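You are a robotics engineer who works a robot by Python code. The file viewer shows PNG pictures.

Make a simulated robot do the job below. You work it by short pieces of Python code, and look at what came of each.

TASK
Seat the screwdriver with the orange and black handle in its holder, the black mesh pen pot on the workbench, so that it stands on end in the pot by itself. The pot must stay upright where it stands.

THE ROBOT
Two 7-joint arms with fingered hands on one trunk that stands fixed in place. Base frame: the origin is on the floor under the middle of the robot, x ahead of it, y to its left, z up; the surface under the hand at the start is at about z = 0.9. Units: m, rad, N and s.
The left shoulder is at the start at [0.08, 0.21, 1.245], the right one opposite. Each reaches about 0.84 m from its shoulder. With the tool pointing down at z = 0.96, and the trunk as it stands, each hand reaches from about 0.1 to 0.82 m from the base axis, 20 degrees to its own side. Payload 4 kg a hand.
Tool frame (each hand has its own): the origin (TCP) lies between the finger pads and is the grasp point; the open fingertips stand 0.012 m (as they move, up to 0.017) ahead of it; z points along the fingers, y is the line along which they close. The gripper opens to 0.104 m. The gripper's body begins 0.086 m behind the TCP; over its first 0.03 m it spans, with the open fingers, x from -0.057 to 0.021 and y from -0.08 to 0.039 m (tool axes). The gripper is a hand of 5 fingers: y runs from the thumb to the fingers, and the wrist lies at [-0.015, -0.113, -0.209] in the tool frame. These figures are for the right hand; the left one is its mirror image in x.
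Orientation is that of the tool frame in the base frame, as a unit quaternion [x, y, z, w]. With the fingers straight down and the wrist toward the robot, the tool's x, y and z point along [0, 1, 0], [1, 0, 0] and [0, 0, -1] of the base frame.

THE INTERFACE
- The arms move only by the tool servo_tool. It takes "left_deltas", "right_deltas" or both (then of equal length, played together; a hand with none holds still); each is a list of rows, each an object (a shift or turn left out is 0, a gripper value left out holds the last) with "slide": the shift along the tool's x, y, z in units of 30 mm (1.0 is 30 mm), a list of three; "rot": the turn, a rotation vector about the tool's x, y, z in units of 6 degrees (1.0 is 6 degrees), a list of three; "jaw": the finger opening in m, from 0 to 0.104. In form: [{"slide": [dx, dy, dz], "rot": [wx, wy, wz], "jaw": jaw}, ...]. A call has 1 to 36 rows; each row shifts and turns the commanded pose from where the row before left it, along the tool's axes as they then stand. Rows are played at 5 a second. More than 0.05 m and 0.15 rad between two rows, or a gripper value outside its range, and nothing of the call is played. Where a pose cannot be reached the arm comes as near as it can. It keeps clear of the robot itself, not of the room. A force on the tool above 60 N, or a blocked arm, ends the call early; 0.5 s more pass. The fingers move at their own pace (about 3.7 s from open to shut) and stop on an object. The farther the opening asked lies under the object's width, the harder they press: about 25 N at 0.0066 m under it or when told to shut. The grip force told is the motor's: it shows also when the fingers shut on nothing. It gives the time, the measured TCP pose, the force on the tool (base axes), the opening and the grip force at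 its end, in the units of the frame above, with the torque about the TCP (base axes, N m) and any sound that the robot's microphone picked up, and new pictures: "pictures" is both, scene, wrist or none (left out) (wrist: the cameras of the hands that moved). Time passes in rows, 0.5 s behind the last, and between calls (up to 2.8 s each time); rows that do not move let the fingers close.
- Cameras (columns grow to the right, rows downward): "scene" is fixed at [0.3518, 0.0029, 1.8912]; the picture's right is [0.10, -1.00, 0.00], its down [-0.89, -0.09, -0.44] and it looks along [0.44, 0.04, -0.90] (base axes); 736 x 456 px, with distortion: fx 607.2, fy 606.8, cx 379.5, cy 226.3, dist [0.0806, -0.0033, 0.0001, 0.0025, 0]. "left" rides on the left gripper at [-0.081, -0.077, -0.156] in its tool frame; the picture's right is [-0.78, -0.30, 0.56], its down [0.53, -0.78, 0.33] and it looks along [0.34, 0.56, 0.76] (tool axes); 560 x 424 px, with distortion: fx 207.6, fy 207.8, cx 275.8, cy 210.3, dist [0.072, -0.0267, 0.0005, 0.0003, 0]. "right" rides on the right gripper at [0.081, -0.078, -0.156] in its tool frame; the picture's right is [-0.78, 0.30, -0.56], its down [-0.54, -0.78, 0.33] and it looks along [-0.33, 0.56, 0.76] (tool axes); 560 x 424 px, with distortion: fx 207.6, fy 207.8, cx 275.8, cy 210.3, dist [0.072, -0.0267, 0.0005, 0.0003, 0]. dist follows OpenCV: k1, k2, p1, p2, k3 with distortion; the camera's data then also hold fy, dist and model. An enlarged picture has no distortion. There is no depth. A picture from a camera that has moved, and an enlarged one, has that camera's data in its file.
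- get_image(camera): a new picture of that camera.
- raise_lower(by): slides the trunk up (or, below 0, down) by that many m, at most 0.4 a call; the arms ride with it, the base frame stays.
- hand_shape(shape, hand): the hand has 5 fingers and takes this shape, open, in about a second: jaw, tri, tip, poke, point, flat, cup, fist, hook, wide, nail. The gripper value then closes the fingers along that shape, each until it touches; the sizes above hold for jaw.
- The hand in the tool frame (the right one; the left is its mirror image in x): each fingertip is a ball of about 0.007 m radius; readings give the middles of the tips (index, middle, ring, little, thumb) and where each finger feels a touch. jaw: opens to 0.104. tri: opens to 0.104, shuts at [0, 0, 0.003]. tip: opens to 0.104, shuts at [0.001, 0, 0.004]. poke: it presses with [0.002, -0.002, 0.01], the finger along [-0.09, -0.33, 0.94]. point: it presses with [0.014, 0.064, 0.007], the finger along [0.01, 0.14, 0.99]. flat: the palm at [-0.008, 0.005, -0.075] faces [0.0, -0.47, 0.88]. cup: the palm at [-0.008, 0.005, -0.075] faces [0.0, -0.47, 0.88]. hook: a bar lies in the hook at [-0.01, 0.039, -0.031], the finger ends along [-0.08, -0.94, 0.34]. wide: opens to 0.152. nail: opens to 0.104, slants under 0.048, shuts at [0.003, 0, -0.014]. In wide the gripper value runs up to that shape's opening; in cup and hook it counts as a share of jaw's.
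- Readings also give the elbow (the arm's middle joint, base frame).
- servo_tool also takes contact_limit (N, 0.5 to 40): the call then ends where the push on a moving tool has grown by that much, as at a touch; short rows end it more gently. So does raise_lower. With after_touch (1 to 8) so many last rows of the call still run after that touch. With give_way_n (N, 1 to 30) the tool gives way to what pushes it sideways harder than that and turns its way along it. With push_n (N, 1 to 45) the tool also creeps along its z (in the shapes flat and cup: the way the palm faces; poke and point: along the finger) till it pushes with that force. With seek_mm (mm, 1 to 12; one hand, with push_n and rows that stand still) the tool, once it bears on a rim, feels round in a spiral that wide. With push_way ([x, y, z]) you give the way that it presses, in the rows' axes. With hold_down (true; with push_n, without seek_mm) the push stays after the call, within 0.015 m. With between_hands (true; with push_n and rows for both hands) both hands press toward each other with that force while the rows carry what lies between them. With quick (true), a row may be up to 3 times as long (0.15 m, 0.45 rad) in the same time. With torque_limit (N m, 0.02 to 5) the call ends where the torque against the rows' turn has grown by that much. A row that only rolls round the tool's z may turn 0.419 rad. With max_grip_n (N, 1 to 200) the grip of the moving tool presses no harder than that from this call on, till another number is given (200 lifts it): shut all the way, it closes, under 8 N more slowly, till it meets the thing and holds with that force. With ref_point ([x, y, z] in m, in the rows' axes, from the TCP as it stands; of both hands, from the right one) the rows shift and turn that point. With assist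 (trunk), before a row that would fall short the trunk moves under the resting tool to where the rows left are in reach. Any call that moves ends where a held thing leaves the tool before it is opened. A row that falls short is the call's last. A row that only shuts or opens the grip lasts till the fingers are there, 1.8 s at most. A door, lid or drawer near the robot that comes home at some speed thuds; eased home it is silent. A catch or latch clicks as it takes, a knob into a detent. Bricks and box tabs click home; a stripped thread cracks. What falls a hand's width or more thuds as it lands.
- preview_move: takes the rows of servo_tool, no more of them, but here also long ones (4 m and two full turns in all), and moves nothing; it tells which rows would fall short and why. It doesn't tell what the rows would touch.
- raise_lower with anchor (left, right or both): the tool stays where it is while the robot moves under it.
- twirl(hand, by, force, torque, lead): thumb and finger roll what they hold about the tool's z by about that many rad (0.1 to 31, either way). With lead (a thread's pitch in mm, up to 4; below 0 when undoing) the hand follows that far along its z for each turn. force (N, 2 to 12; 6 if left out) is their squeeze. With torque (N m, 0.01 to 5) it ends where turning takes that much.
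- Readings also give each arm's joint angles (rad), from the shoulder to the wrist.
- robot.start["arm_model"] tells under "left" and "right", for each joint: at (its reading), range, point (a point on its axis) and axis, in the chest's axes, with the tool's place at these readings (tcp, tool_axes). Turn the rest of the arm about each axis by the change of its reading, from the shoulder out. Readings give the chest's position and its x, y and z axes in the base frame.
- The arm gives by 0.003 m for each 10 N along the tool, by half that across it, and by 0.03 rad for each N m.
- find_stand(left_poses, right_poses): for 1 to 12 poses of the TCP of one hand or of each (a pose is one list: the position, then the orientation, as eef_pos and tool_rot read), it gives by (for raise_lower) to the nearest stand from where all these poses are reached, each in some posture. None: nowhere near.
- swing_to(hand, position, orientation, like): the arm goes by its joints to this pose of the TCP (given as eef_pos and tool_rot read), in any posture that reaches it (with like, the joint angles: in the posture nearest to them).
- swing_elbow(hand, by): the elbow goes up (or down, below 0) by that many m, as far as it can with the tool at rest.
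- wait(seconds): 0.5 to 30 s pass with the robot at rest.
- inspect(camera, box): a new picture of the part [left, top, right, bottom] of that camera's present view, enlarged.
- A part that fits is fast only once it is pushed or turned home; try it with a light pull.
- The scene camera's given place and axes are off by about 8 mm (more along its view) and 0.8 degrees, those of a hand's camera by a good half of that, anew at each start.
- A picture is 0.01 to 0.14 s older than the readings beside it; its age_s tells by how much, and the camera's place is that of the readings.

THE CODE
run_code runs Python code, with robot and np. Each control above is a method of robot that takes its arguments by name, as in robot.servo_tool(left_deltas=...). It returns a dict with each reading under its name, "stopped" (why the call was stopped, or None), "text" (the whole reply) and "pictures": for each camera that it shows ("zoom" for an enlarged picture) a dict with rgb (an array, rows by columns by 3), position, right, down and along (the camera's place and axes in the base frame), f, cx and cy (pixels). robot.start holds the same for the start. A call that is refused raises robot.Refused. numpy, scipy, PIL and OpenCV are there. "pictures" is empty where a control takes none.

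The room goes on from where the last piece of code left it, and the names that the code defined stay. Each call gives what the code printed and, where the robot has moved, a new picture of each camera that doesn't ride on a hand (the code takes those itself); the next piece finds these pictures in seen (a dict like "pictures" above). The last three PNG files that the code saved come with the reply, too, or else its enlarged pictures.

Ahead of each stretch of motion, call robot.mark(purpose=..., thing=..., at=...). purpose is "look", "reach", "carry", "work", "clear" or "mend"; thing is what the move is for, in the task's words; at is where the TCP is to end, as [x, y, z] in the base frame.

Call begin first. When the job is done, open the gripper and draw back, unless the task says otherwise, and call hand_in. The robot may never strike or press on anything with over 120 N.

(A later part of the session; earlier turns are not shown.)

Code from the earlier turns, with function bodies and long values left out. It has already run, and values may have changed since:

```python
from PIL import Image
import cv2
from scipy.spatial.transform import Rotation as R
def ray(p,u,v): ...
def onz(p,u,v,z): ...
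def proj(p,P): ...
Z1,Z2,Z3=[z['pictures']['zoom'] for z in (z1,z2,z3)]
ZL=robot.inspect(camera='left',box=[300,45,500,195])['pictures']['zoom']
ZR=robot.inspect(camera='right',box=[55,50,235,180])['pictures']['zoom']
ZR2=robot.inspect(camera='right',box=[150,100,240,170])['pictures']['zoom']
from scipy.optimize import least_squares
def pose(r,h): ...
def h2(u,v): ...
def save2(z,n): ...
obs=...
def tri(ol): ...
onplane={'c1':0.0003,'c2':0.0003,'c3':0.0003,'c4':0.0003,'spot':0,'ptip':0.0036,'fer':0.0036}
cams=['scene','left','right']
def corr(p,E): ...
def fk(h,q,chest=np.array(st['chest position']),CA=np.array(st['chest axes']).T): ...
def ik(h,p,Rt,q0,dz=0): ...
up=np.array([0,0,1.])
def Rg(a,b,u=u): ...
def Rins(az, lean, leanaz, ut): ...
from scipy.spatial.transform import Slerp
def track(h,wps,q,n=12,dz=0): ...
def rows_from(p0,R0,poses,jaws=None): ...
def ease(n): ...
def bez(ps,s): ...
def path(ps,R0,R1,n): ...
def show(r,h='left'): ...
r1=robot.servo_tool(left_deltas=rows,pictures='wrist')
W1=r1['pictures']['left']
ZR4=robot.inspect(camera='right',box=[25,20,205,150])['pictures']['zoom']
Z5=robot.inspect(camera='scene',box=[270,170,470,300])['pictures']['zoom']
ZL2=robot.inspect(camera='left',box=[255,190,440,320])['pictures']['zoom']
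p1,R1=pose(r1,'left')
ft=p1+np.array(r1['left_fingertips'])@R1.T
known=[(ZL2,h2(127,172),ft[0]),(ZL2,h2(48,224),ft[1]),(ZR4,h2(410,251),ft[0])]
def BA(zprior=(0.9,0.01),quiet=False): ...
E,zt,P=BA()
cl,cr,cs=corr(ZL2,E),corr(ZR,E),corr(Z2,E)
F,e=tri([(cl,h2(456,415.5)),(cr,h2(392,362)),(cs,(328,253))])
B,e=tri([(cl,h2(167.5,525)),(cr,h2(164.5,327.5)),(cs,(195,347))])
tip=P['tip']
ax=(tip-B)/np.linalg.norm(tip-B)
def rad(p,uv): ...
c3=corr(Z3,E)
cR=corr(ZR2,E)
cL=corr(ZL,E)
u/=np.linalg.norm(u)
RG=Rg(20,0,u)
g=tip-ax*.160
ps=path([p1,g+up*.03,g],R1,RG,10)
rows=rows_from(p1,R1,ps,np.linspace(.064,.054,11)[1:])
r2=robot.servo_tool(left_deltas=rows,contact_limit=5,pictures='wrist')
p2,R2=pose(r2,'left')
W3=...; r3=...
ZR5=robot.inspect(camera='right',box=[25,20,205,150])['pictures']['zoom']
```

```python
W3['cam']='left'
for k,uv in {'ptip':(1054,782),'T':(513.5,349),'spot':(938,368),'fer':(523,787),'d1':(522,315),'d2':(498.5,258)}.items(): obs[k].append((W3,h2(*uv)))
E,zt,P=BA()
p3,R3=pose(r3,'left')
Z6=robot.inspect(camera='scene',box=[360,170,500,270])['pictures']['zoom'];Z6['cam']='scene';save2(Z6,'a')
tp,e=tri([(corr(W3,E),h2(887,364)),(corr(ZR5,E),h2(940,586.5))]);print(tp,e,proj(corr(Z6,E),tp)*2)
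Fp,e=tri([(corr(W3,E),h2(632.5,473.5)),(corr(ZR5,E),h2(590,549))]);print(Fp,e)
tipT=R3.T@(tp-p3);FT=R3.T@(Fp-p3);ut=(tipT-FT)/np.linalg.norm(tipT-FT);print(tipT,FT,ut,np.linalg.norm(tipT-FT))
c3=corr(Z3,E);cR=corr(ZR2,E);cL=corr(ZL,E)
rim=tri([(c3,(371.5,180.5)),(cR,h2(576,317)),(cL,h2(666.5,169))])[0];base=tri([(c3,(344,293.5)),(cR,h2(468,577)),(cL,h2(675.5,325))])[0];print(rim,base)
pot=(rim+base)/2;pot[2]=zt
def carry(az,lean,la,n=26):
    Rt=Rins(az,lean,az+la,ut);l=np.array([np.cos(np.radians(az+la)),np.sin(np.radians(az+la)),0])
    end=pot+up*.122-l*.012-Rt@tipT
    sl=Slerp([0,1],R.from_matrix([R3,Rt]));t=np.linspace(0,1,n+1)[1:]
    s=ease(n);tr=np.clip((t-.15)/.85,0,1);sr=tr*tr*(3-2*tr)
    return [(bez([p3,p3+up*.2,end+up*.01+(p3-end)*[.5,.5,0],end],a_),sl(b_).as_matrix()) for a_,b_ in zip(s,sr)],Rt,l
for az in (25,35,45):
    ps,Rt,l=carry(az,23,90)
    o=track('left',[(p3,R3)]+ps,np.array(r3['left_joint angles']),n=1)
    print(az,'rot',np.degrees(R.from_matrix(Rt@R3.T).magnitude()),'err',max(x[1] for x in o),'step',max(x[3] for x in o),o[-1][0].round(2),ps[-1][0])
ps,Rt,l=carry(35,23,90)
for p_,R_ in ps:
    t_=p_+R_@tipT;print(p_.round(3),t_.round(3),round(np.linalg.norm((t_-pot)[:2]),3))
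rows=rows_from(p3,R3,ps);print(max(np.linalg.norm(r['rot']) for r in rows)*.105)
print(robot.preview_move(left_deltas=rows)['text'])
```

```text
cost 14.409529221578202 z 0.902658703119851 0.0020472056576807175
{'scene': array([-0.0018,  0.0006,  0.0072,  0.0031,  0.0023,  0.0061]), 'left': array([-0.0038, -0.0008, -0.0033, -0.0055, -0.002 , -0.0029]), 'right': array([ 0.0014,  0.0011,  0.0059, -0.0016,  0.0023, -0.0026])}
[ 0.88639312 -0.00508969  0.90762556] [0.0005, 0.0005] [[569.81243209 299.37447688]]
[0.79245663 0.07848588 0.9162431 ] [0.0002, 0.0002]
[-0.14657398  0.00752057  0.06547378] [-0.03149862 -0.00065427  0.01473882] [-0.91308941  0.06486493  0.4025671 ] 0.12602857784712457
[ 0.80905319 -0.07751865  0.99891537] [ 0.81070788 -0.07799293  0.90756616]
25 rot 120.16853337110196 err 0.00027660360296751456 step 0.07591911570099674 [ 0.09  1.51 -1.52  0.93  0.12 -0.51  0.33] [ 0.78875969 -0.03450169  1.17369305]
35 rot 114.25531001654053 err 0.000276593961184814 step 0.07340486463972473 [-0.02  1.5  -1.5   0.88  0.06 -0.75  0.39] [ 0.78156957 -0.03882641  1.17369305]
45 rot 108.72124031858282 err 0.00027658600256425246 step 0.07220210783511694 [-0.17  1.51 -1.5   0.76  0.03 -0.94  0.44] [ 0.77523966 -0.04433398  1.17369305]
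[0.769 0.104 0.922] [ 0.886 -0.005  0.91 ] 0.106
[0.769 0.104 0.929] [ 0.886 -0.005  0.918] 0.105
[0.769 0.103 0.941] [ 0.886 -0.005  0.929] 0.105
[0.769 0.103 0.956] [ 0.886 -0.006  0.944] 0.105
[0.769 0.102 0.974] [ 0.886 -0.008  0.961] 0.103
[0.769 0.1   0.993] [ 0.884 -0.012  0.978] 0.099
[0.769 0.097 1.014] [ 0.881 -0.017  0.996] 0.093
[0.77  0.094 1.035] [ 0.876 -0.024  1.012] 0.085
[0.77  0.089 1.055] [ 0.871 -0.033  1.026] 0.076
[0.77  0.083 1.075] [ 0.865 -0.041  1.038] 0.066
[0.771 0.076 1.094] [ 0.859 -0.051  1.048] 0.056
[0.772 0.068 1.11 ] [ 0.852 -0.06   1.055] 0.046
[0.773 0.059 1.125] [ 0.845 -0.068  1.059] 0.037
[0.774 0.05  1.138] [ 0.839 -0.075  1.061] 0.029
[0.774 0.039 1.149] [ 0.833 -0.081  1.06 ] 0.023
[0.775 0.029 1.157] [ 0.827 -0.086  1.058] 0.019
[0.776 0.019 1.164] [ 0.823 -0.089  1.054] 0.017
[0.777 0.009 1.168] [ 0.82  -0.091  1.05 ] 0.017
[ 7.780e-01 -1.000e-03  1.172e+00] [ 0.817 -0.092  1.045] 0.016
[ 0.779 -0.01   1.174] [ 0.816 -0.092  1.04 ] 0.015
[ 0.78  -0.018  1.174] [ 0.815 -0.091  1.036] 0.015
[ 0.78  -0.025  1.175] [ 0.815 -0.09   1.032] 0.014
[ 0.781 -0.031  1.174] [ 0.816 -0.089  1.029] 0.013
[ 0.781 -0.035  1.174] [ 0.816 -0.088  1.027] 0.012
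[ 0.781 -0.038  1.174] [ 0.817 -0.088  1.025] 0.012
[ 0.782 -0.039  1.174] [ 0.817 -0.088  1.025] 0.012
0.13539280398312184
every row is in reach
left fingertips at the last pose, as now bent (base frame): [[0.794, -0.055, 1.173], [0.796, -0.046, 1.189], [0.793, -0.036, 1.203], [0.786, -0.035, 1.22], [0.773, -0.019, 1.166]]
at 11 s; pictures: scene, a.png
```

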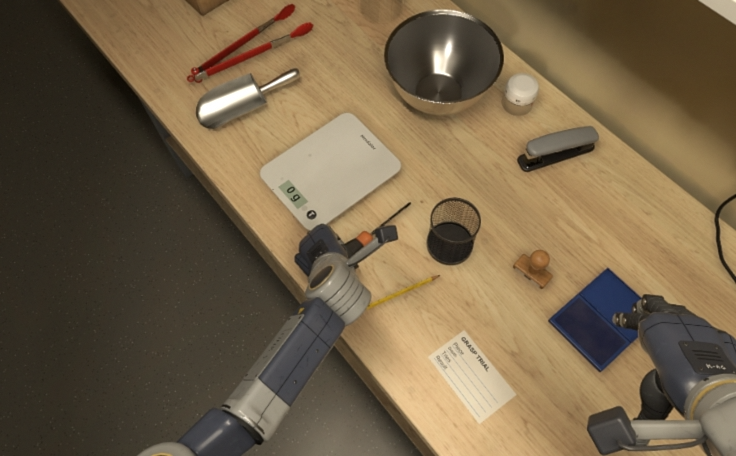

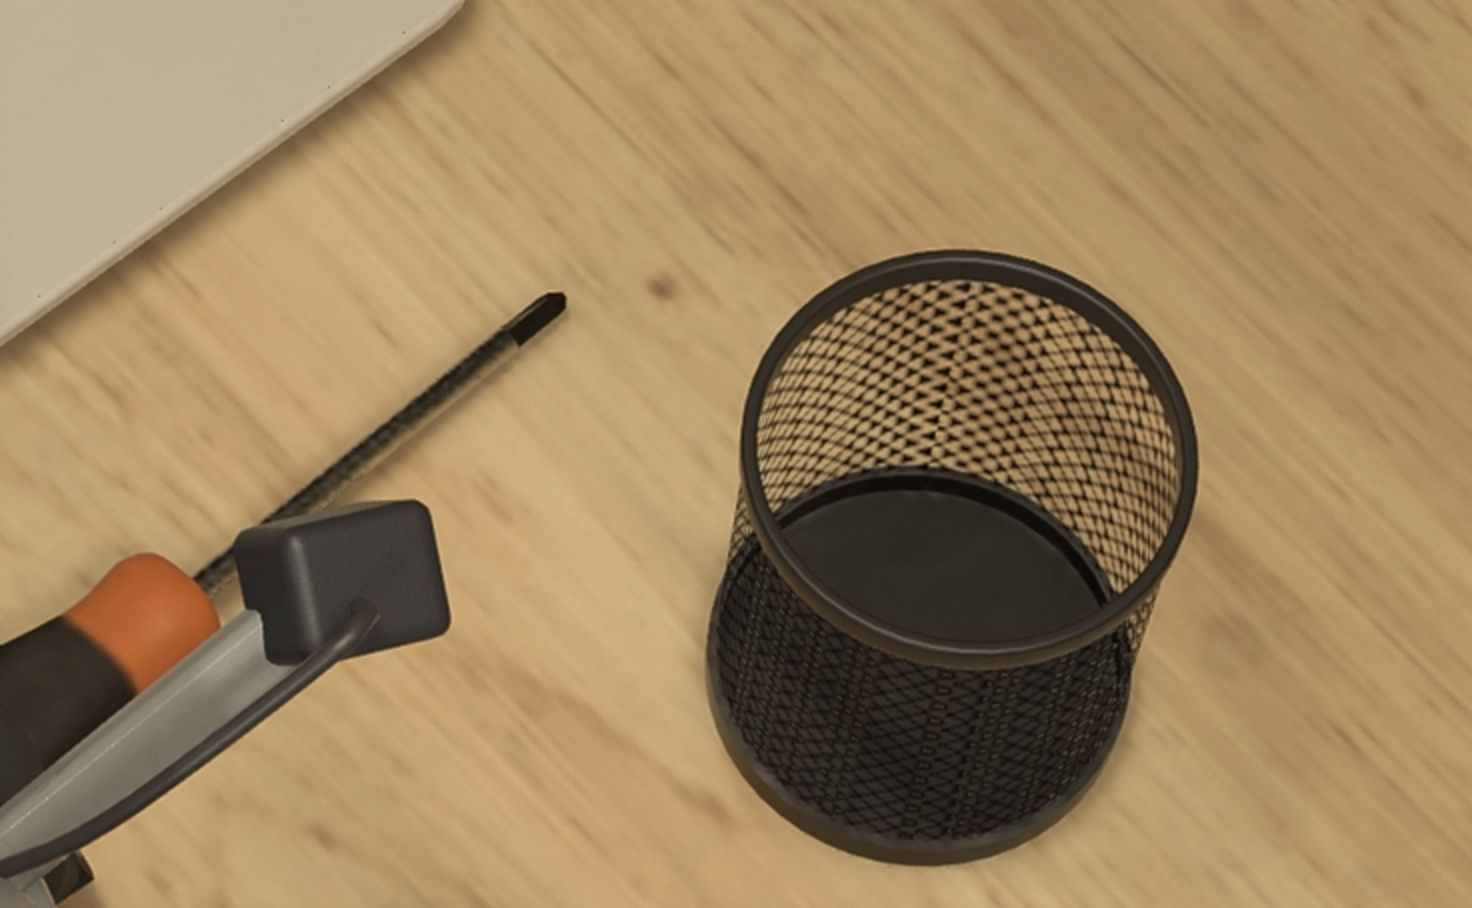

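```python
fin=pot+up*.003-l*.020-Rt@tipT
robot.mark(purpose='carry',thing='screwdriver with the orange and black handle',at=[float(x) for x in fin])
r4=robot.servo_tool(left_deltas=rows,pictures='wrist');show(r4)
p4,R4=pose(r4,'left')
W4=r4['pictures']['left'];W4['cam']='left';save2(W4,'a')
ZR6=robot.inspect(camera='right',box=[130,30,310,170])['pictures']['zoom'];ZR6['cam']='right';save2(ZR6,'b')
Z7=robot.inspect(camera='scene',box=[370,130,540,270])['pictures']['zoom'];Z7['cam']='scene';save2(Z7,'c')
t4=p4+R4@tipT;print(t4)
for z in (W4,ZR6,Z7): print(proj(corr(z,E),[t4,p4+R4@FT,rim,base])*2+.5)
```

```text
stopped None t 16.1
eef_pos [0.7817, -0.0387, 1.1755]
tool_rot [0.761, 0.326, 0.561, -0.023]
contact_force [-0.6, -0.4, -0.8]
torque [-0.01, 0.03, 0.0]
gripper_width 0.0244
grip_force 18.5
fingertips [[-0.0063, 0.0202, 0.0043], [0.0123, 0.0184, 0.0039], [0.0277, 0.0123, 0.0001], [0.042, 0.0149, -0.0122], [-0.0008, -0.0219, 0.0034]]
joint angles [-0.033, 1.667, -1.845, 0.908, 0.216, -0.749, 0.637]
chest [0.0041, -0.0017, 1.2448] [('left_touch', [[-0.0059, 0.0158, 0.0034], [0.0119, 0.0127, 0.0033], [0.026, 0.0083, 0.0013], None, [0.0004, -0.0176, 0.0036]])]
[ 0.81727058 -0.0872905   1.02649998]
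[[ 884.35355979  363.10286813]
 [ 630.39566182  474.61316056]
 [ 974.50539163  376.93923319]
 [1224.83124152  354.14762597]]
[[465.86165976 524.9211408 ]
 [413.92791368 199.46466661]
 [409.40801303 567.74331412]
 [354.32966551 701.80867572]]
[[794.9275517  515.68966919]
 [671.22556823 367.0874269 ]
 [741.48574375 592.72257203]
 [706.14753176 738.33831275]]
at 16 s; pictures: scene, a.png, b.png, c.png
```

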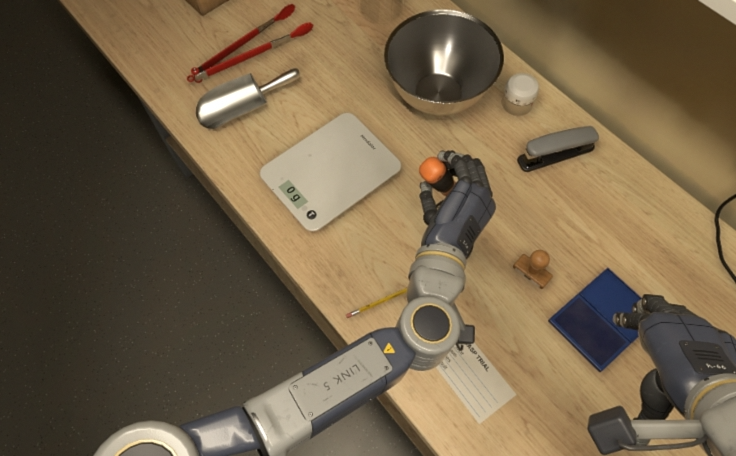

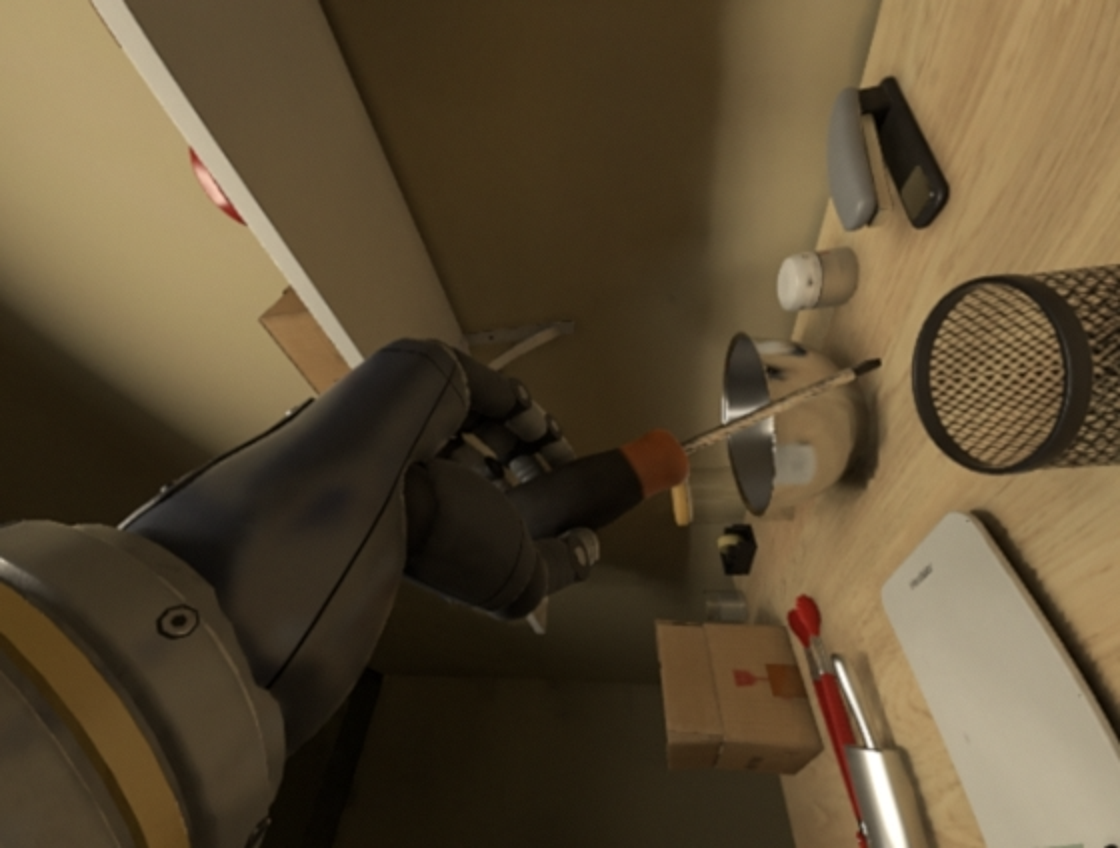

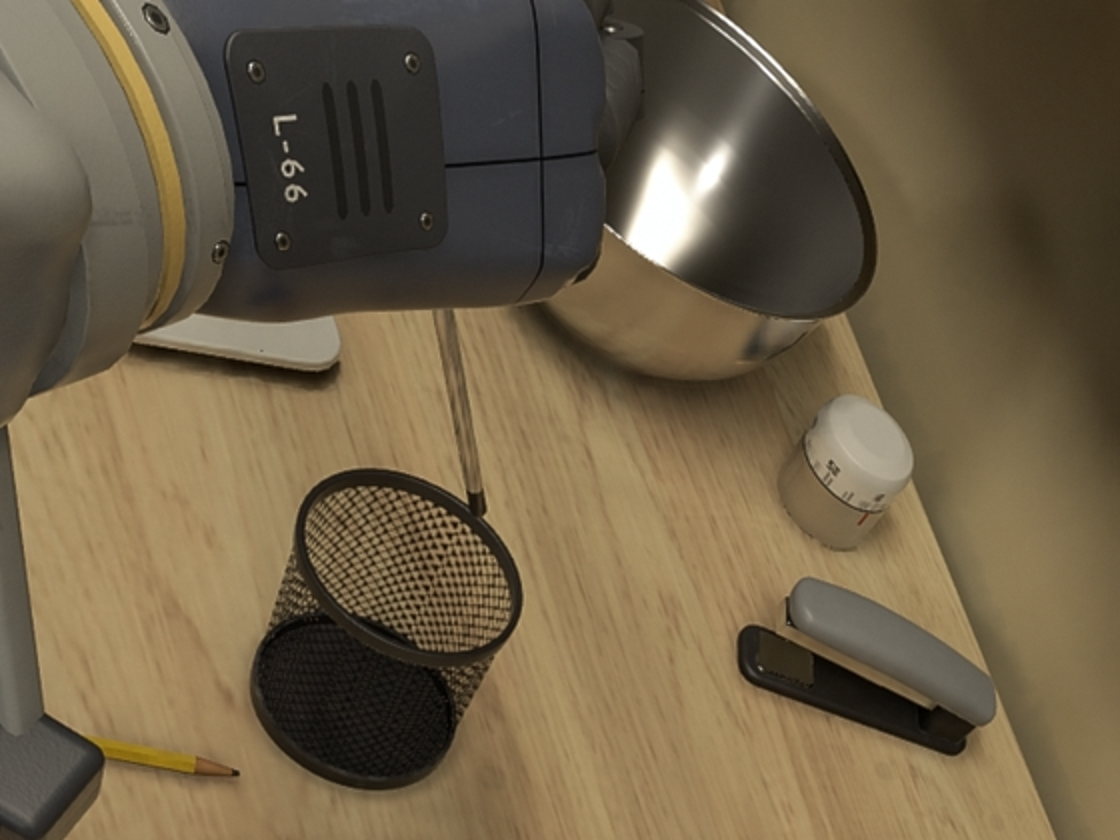

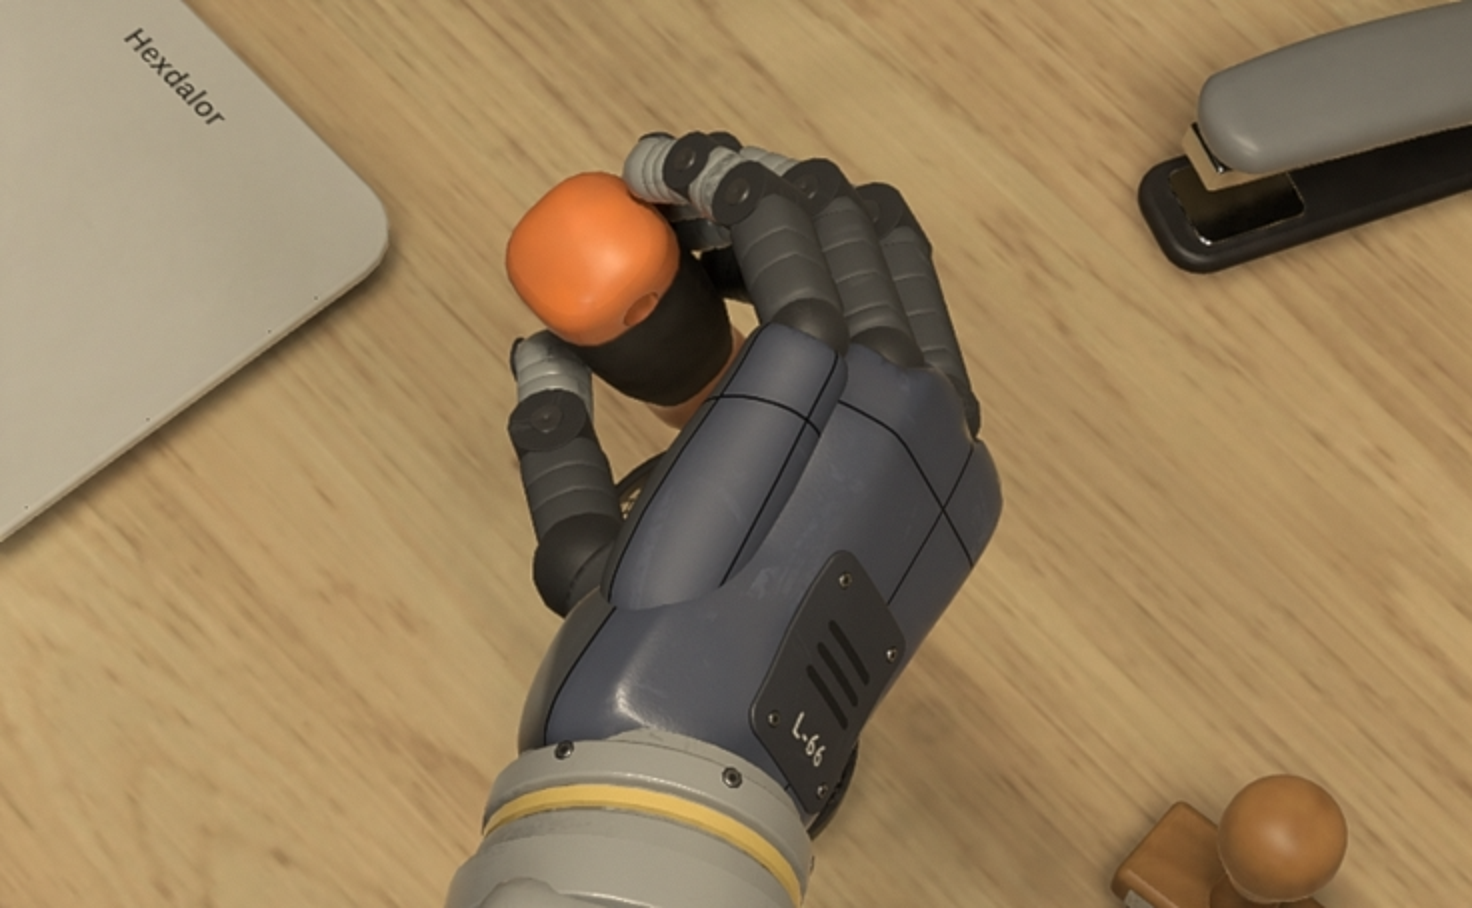

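```python
def fit_sd(pts,lines,t0,d0):
    def res(x):
        t=x[:3];d=d0+np.array([x[3],x[4],0]);d/=np.linalg.norm(d);r=[]
        for p,uv,s,w in pts:
            o,dd=ray(corr(p,E),*uv);r+=list(np.cross(t+d*s-o,dd)*1000*w)
        for p,uv in lines:
            o,dd=ray(corr(p,E),*uv);n=np.cross(dd,d);r.append((o-t)@n/np.linalg.norm(n)*1000)
        return r
    s=least_squares(res,np.r_[t0,0,0]);d=d0+np.array([s.x[3],s.x[4],0]);d/=np.linalg.norm(d)
    print('res',s.fun.round(1));print('tip',s.x[:3].round(4),'lean',np.degrees(np.arccos(d[2])),'az',np.degrees(np.arctan2(d[1],d[0])))
    return s.x[:3],d
t4,d4=fit_sd([(W4,h2(881,362),0,1),(W4,h2(632,473),.1263,1),(ZR6,h2(476,495),.0125,1),(Z7,h2(592,257),.197,.5)],[(ZR6,h2(443,312))],t4,-R4@ut)
def overlay(z,name,sd=None,c=None):
    c=pot if c is None else c
    im=cv2.resize(z['rgb'],None,fx=2,fy=2,interpolation=cv2.INTER_CUBIC);q=corr(z,E)
    im=(255*(im/255.)**.7).astype(np.uint8)
    th=np.linspace(0,2*np.pi,40)
    for r_,h_,col in ((.041,zt+.097,(0,255,0)),(.037,zt+.099,(255,0,0)),(.041,zt+.001,(0,255,255))):
        for x,y in proj(q,np.stack([c[0]+r_*np.cos(th),c[1]+r_*np.sin(th),h_+0*th],1))*2+.5: cv2.circle(im,(int(round(x)),int(round(y))),2,col,-1)
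    if sd is not None:
        for x,y in proj(q,np.array([sd[0]+sd[1]*s for s in np.arange(0,.21,.02)]))*2+.5: cv2.circle(im,(int(round(x)),int(round(y))),2,(255,0,255),-1)
    Image.fromarray(im).save(name+'.png')
ZL3=robot.inspect(camera='left',box=[400,125,560,250])['pictures']['zoom'];ZL3['cam']='left'
overlay(ZL3,'a',(t4,d4));overlay(ZR2,'b');overlay(Z6,'c')
```

```text
res [ 0.2  1.   0.4  0.1 -0.5  0.7 -0.5 -0.7 -0.7 -0.3  0.2 -0.2  0.2]
tip [ 0.8237 -0.0886  1.0257] lean 23.8145657137942 az 126.72440505255749
at 16 s; pictures: a.png, b.png, c.png
```

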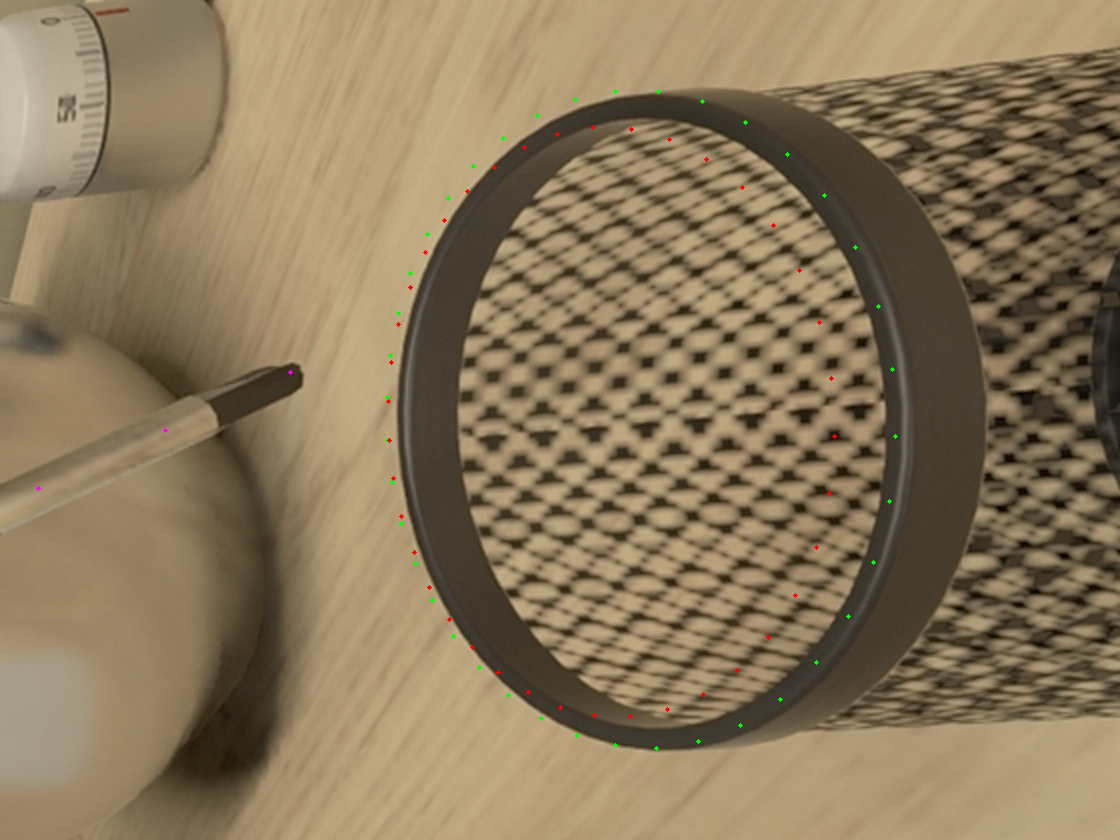

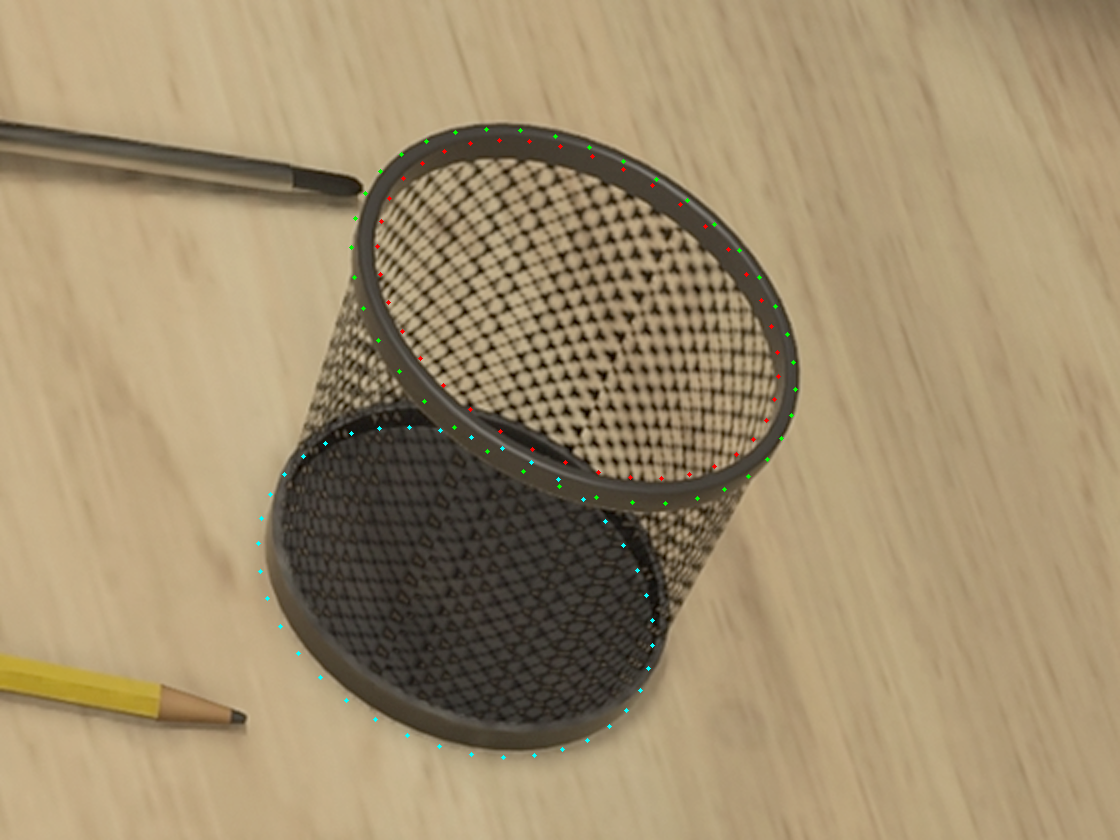

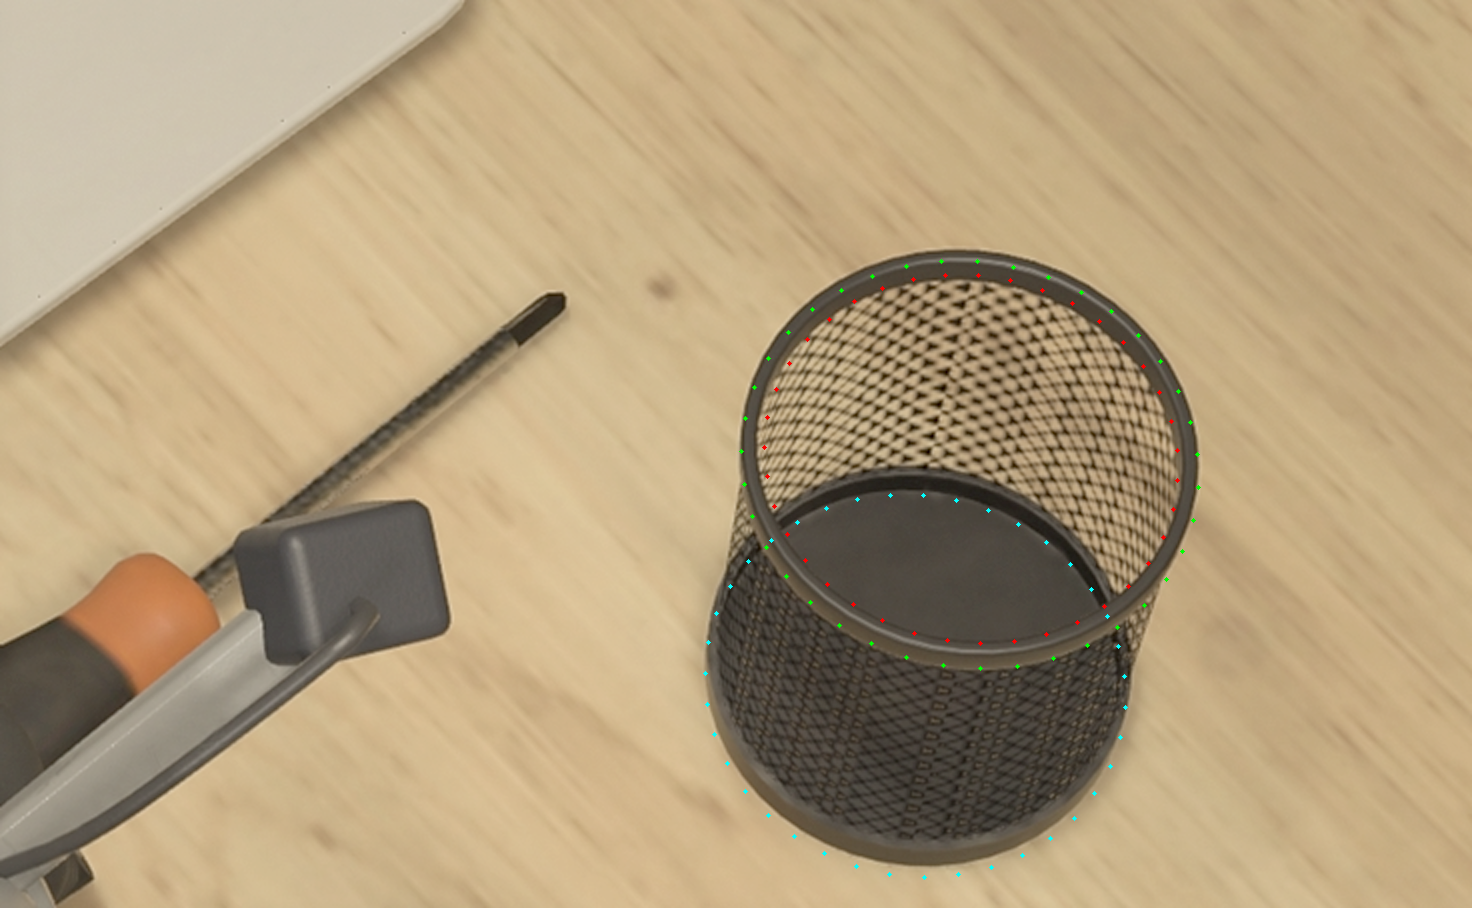

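```python
pot=np.array([.812,-.0777,zt])
tipT=R4.T@(t4-p4);ut=-R4.T@d4
l=d4*[1,1,0];l/=np.linalg.norm(l)
tgt=pot-l*.022+up*.012
e5=p4+tgt-t4
print(e5,tgt-t4)
robot.mark(purpose='carry',thing='screwdriver with the orange and black handle',at=[float(x) for x in e5-up*.01])
rows=rows_from(p4,R4,path([p4,e5],R4,R4,11))
r5=robot.servo_tool(left_deltas=rows,pictures='wrist');show(r5)
p5,R5=pose(r5,'left')
W5=r5['pictures']['left'];W5['cam']='left'
ZR7=robot.inspect(camera='right',box=[140,70,260,170])['pictures']['zoom'];ZR7['cam']='right'
ZL4=robot.inspect(camera='left',box=[260,110,510,300])['pictures']['zoom'];ZL4['cam']='left'
Z8=robot.inspect(camera='scene',box=[390,170,510,275])['pictures']['zoom'];Z8['cam']='scene'
sd=(p5+R5@tipT,-R5@ut);print(sd)
overlay(ZL4,'a',sd);overlay(ZR7,'b',sd);overlay(Z8,'c',sd)
```

```text
[ 0.78315362 -0.04540903  1.06441728] [ 0.00145362 -0.00670903 -0.11108272]
stopped None t 18.8
eef_pos [0.7841, -0.0455, 1.062]
tool_rot [0.76, 0.327, 0.561, -0.022]
contact_force [-1.2, -0.4, -0.4]
torque [0.03, 0.0, 0.02]
gripper_width 0.0236
grip_force 18.0
fingertips [[-0.0063, 0.0202, 0.0043], [0.0096, 0.0179, 0.0041], [0.0277, 0.0123, 0.0001], [0.042, 0.0149, -0.0122], [-0.0008, -0.0219, 0.0034]]
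joint angles [-0.108, 1.452, -1.918, 0.761, -0.061, -0.73, 0.897]
chest [0.0047, -0.0015, 1.2448] [('left_touch', [[-0.0063, 0.016, 0.0042], [0.0101, 0.0126, 0.0047], [0.027, 0.0085, -0.0004], None, [0.0012, -0.0178, 0.0034]])]
(array([ 0.82642666, -0.09576882,  0.91244827]), array([-0.24345076,  0.32575613,  0.91357248]))
at 19 s; pictures: scene, a.png, b.png, c.png
```

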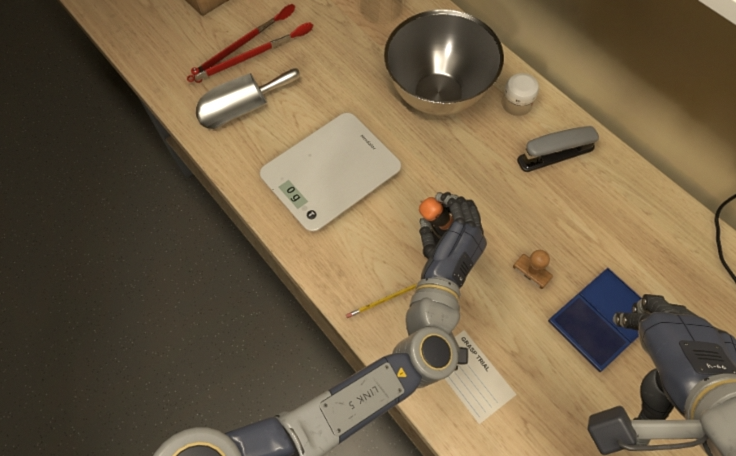

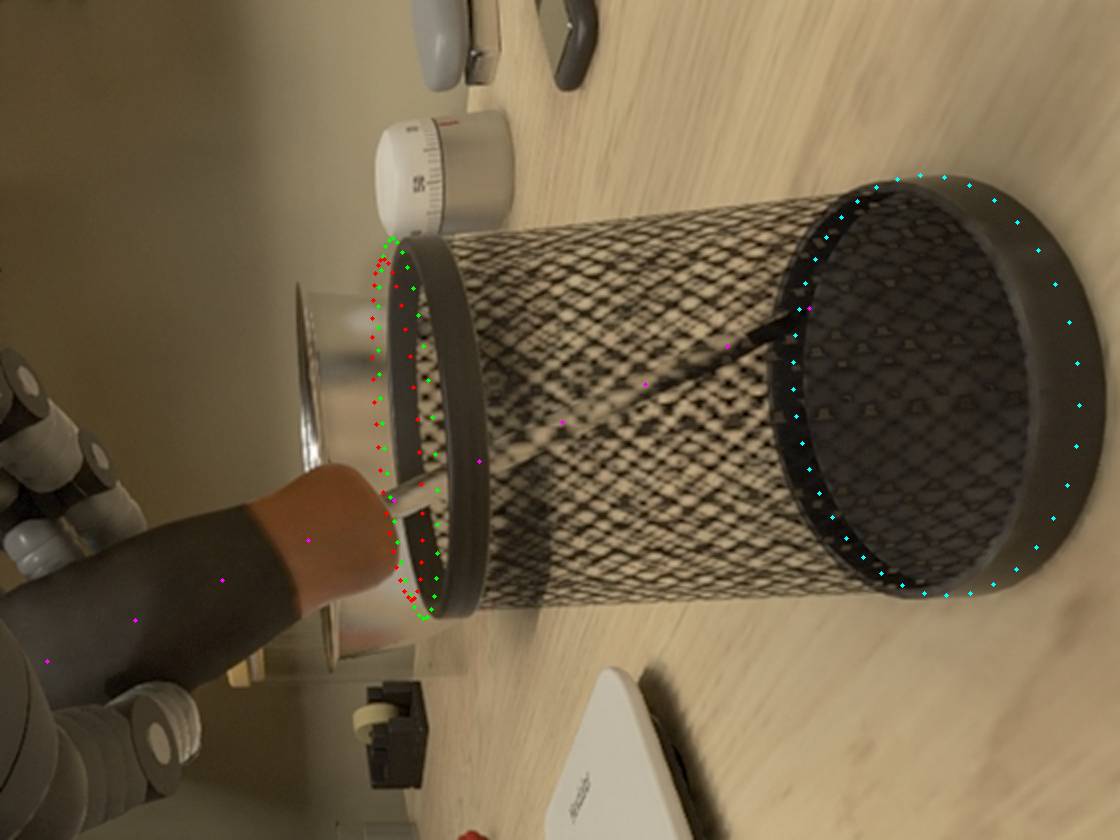

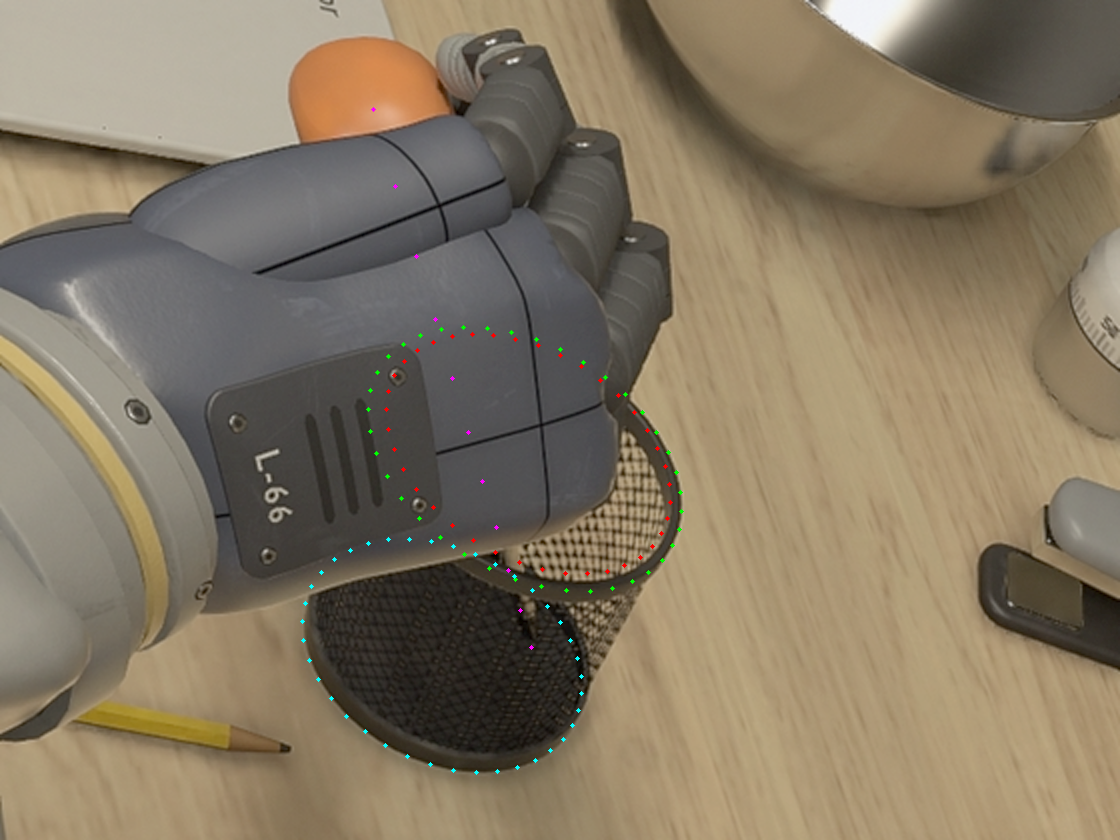

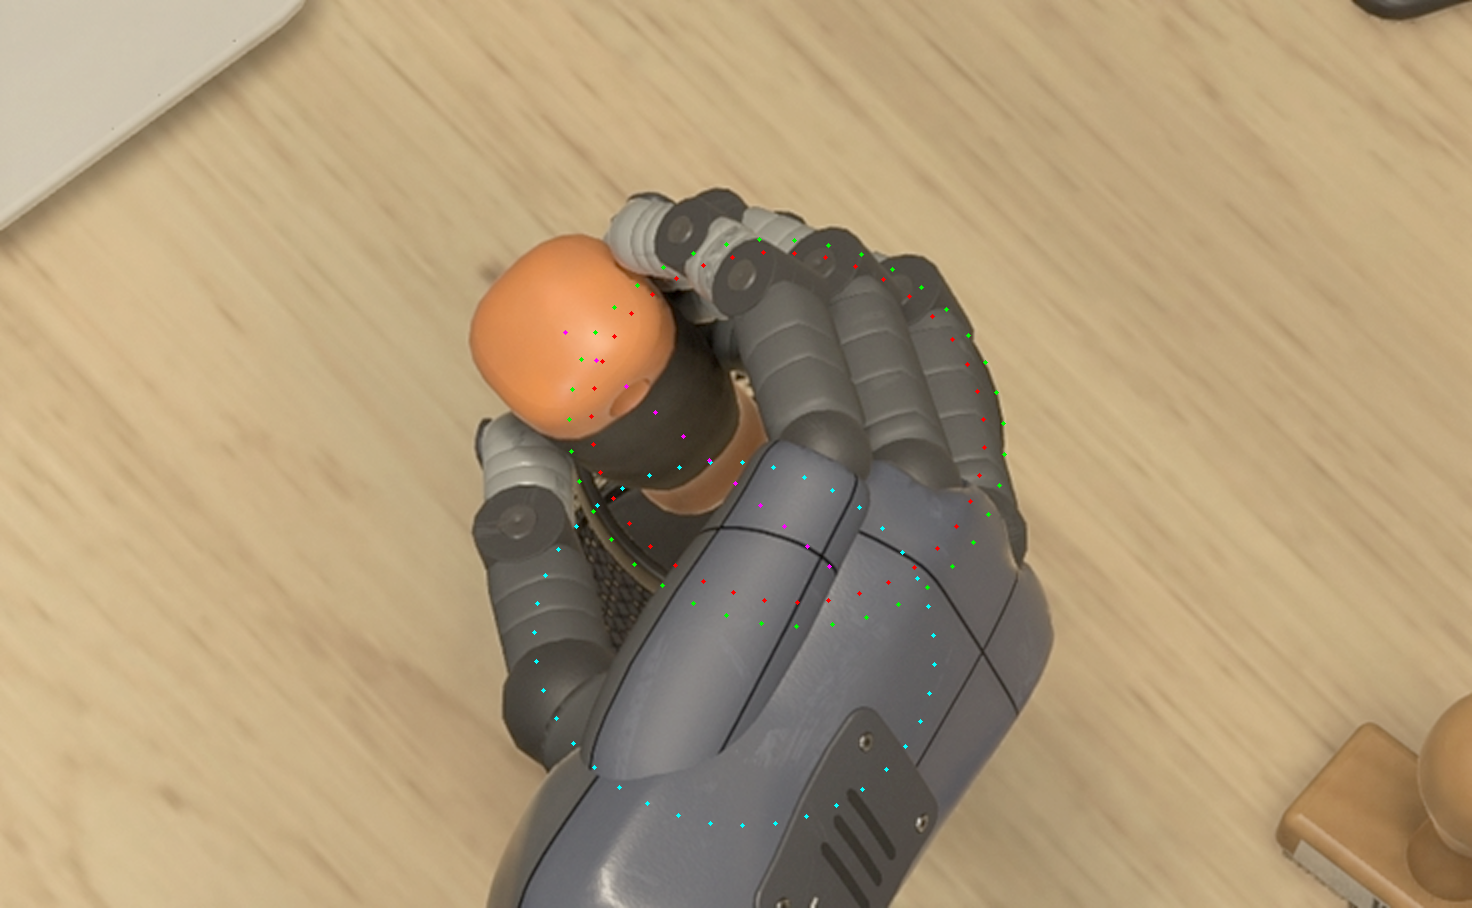

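```python
ps=[(p5-up*.001*i,R5) for i in range(1,14)]
r6=robot.servo_tool(left_deltas=rows_from(p5,R5,ps),contact_limit=1.5,pictures='wrist');show(r6)
p6,R6=pose(r6,'left')
def views(r):
    p_,R_=pose(r,'left');sd=(p_+R_@tipT,-R_@ut);print(sd);out=[]
    for c,b,n in (('left',[260,110,510,300],'a'),('right',[140,70,260,170],'b'),('scene',[390,170,510,275],'c')):
        z=robot.inspect(camera=c,box=b)['pictures']['zoom'];z['cam']=c;overlay(z,n,sd);out.append(z)
    return out
V6=views(r6)
```

```text
stopped stopped in row 13 (left hand): the force on the tool changed by as much as was asked; the commanded pose now lies on the row's line, as far along as the tool got t 22.0
eef_pos [0.7847, -0.0449, 1.052]
tool_rot [0.76, 0.327, 0.561, -0.022]
contact_force [0.5, -0.1, 0.7]
torque [-0.02, -0.03, 0.02]
gripper_width 0.0236
grip_force 18.1
fingertips [[-0.0058, 0.02, 0.0039], [0.0096, 0.0179, 0.0041], [0.0277, 0.0123, 0.0001], [0.042, 0.0149, -0.0122], [-0.0008, -0.0219, 0.0034]]
joint angles [-0.119, 1.428, -1.916, 0.738, -0.093, -0.724, 0.922]
chest [0.0045, -0.0016, 1.2448] [('left_touch', [[-0.0062, 0.0159, 0.0035], [0.0096, 0.0126, 0.0041], [0.0273, 0.0074, -0.0002], None, [-0.0001, -0.0172, 0.0026]])]
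(array([ 0.82702666, -0.09516882,  0.90244827]), array([-0.24345076,  0.32575613,  0.91357248]))
at 22 s; pictures: scene, a.png, b.png, c.png
```

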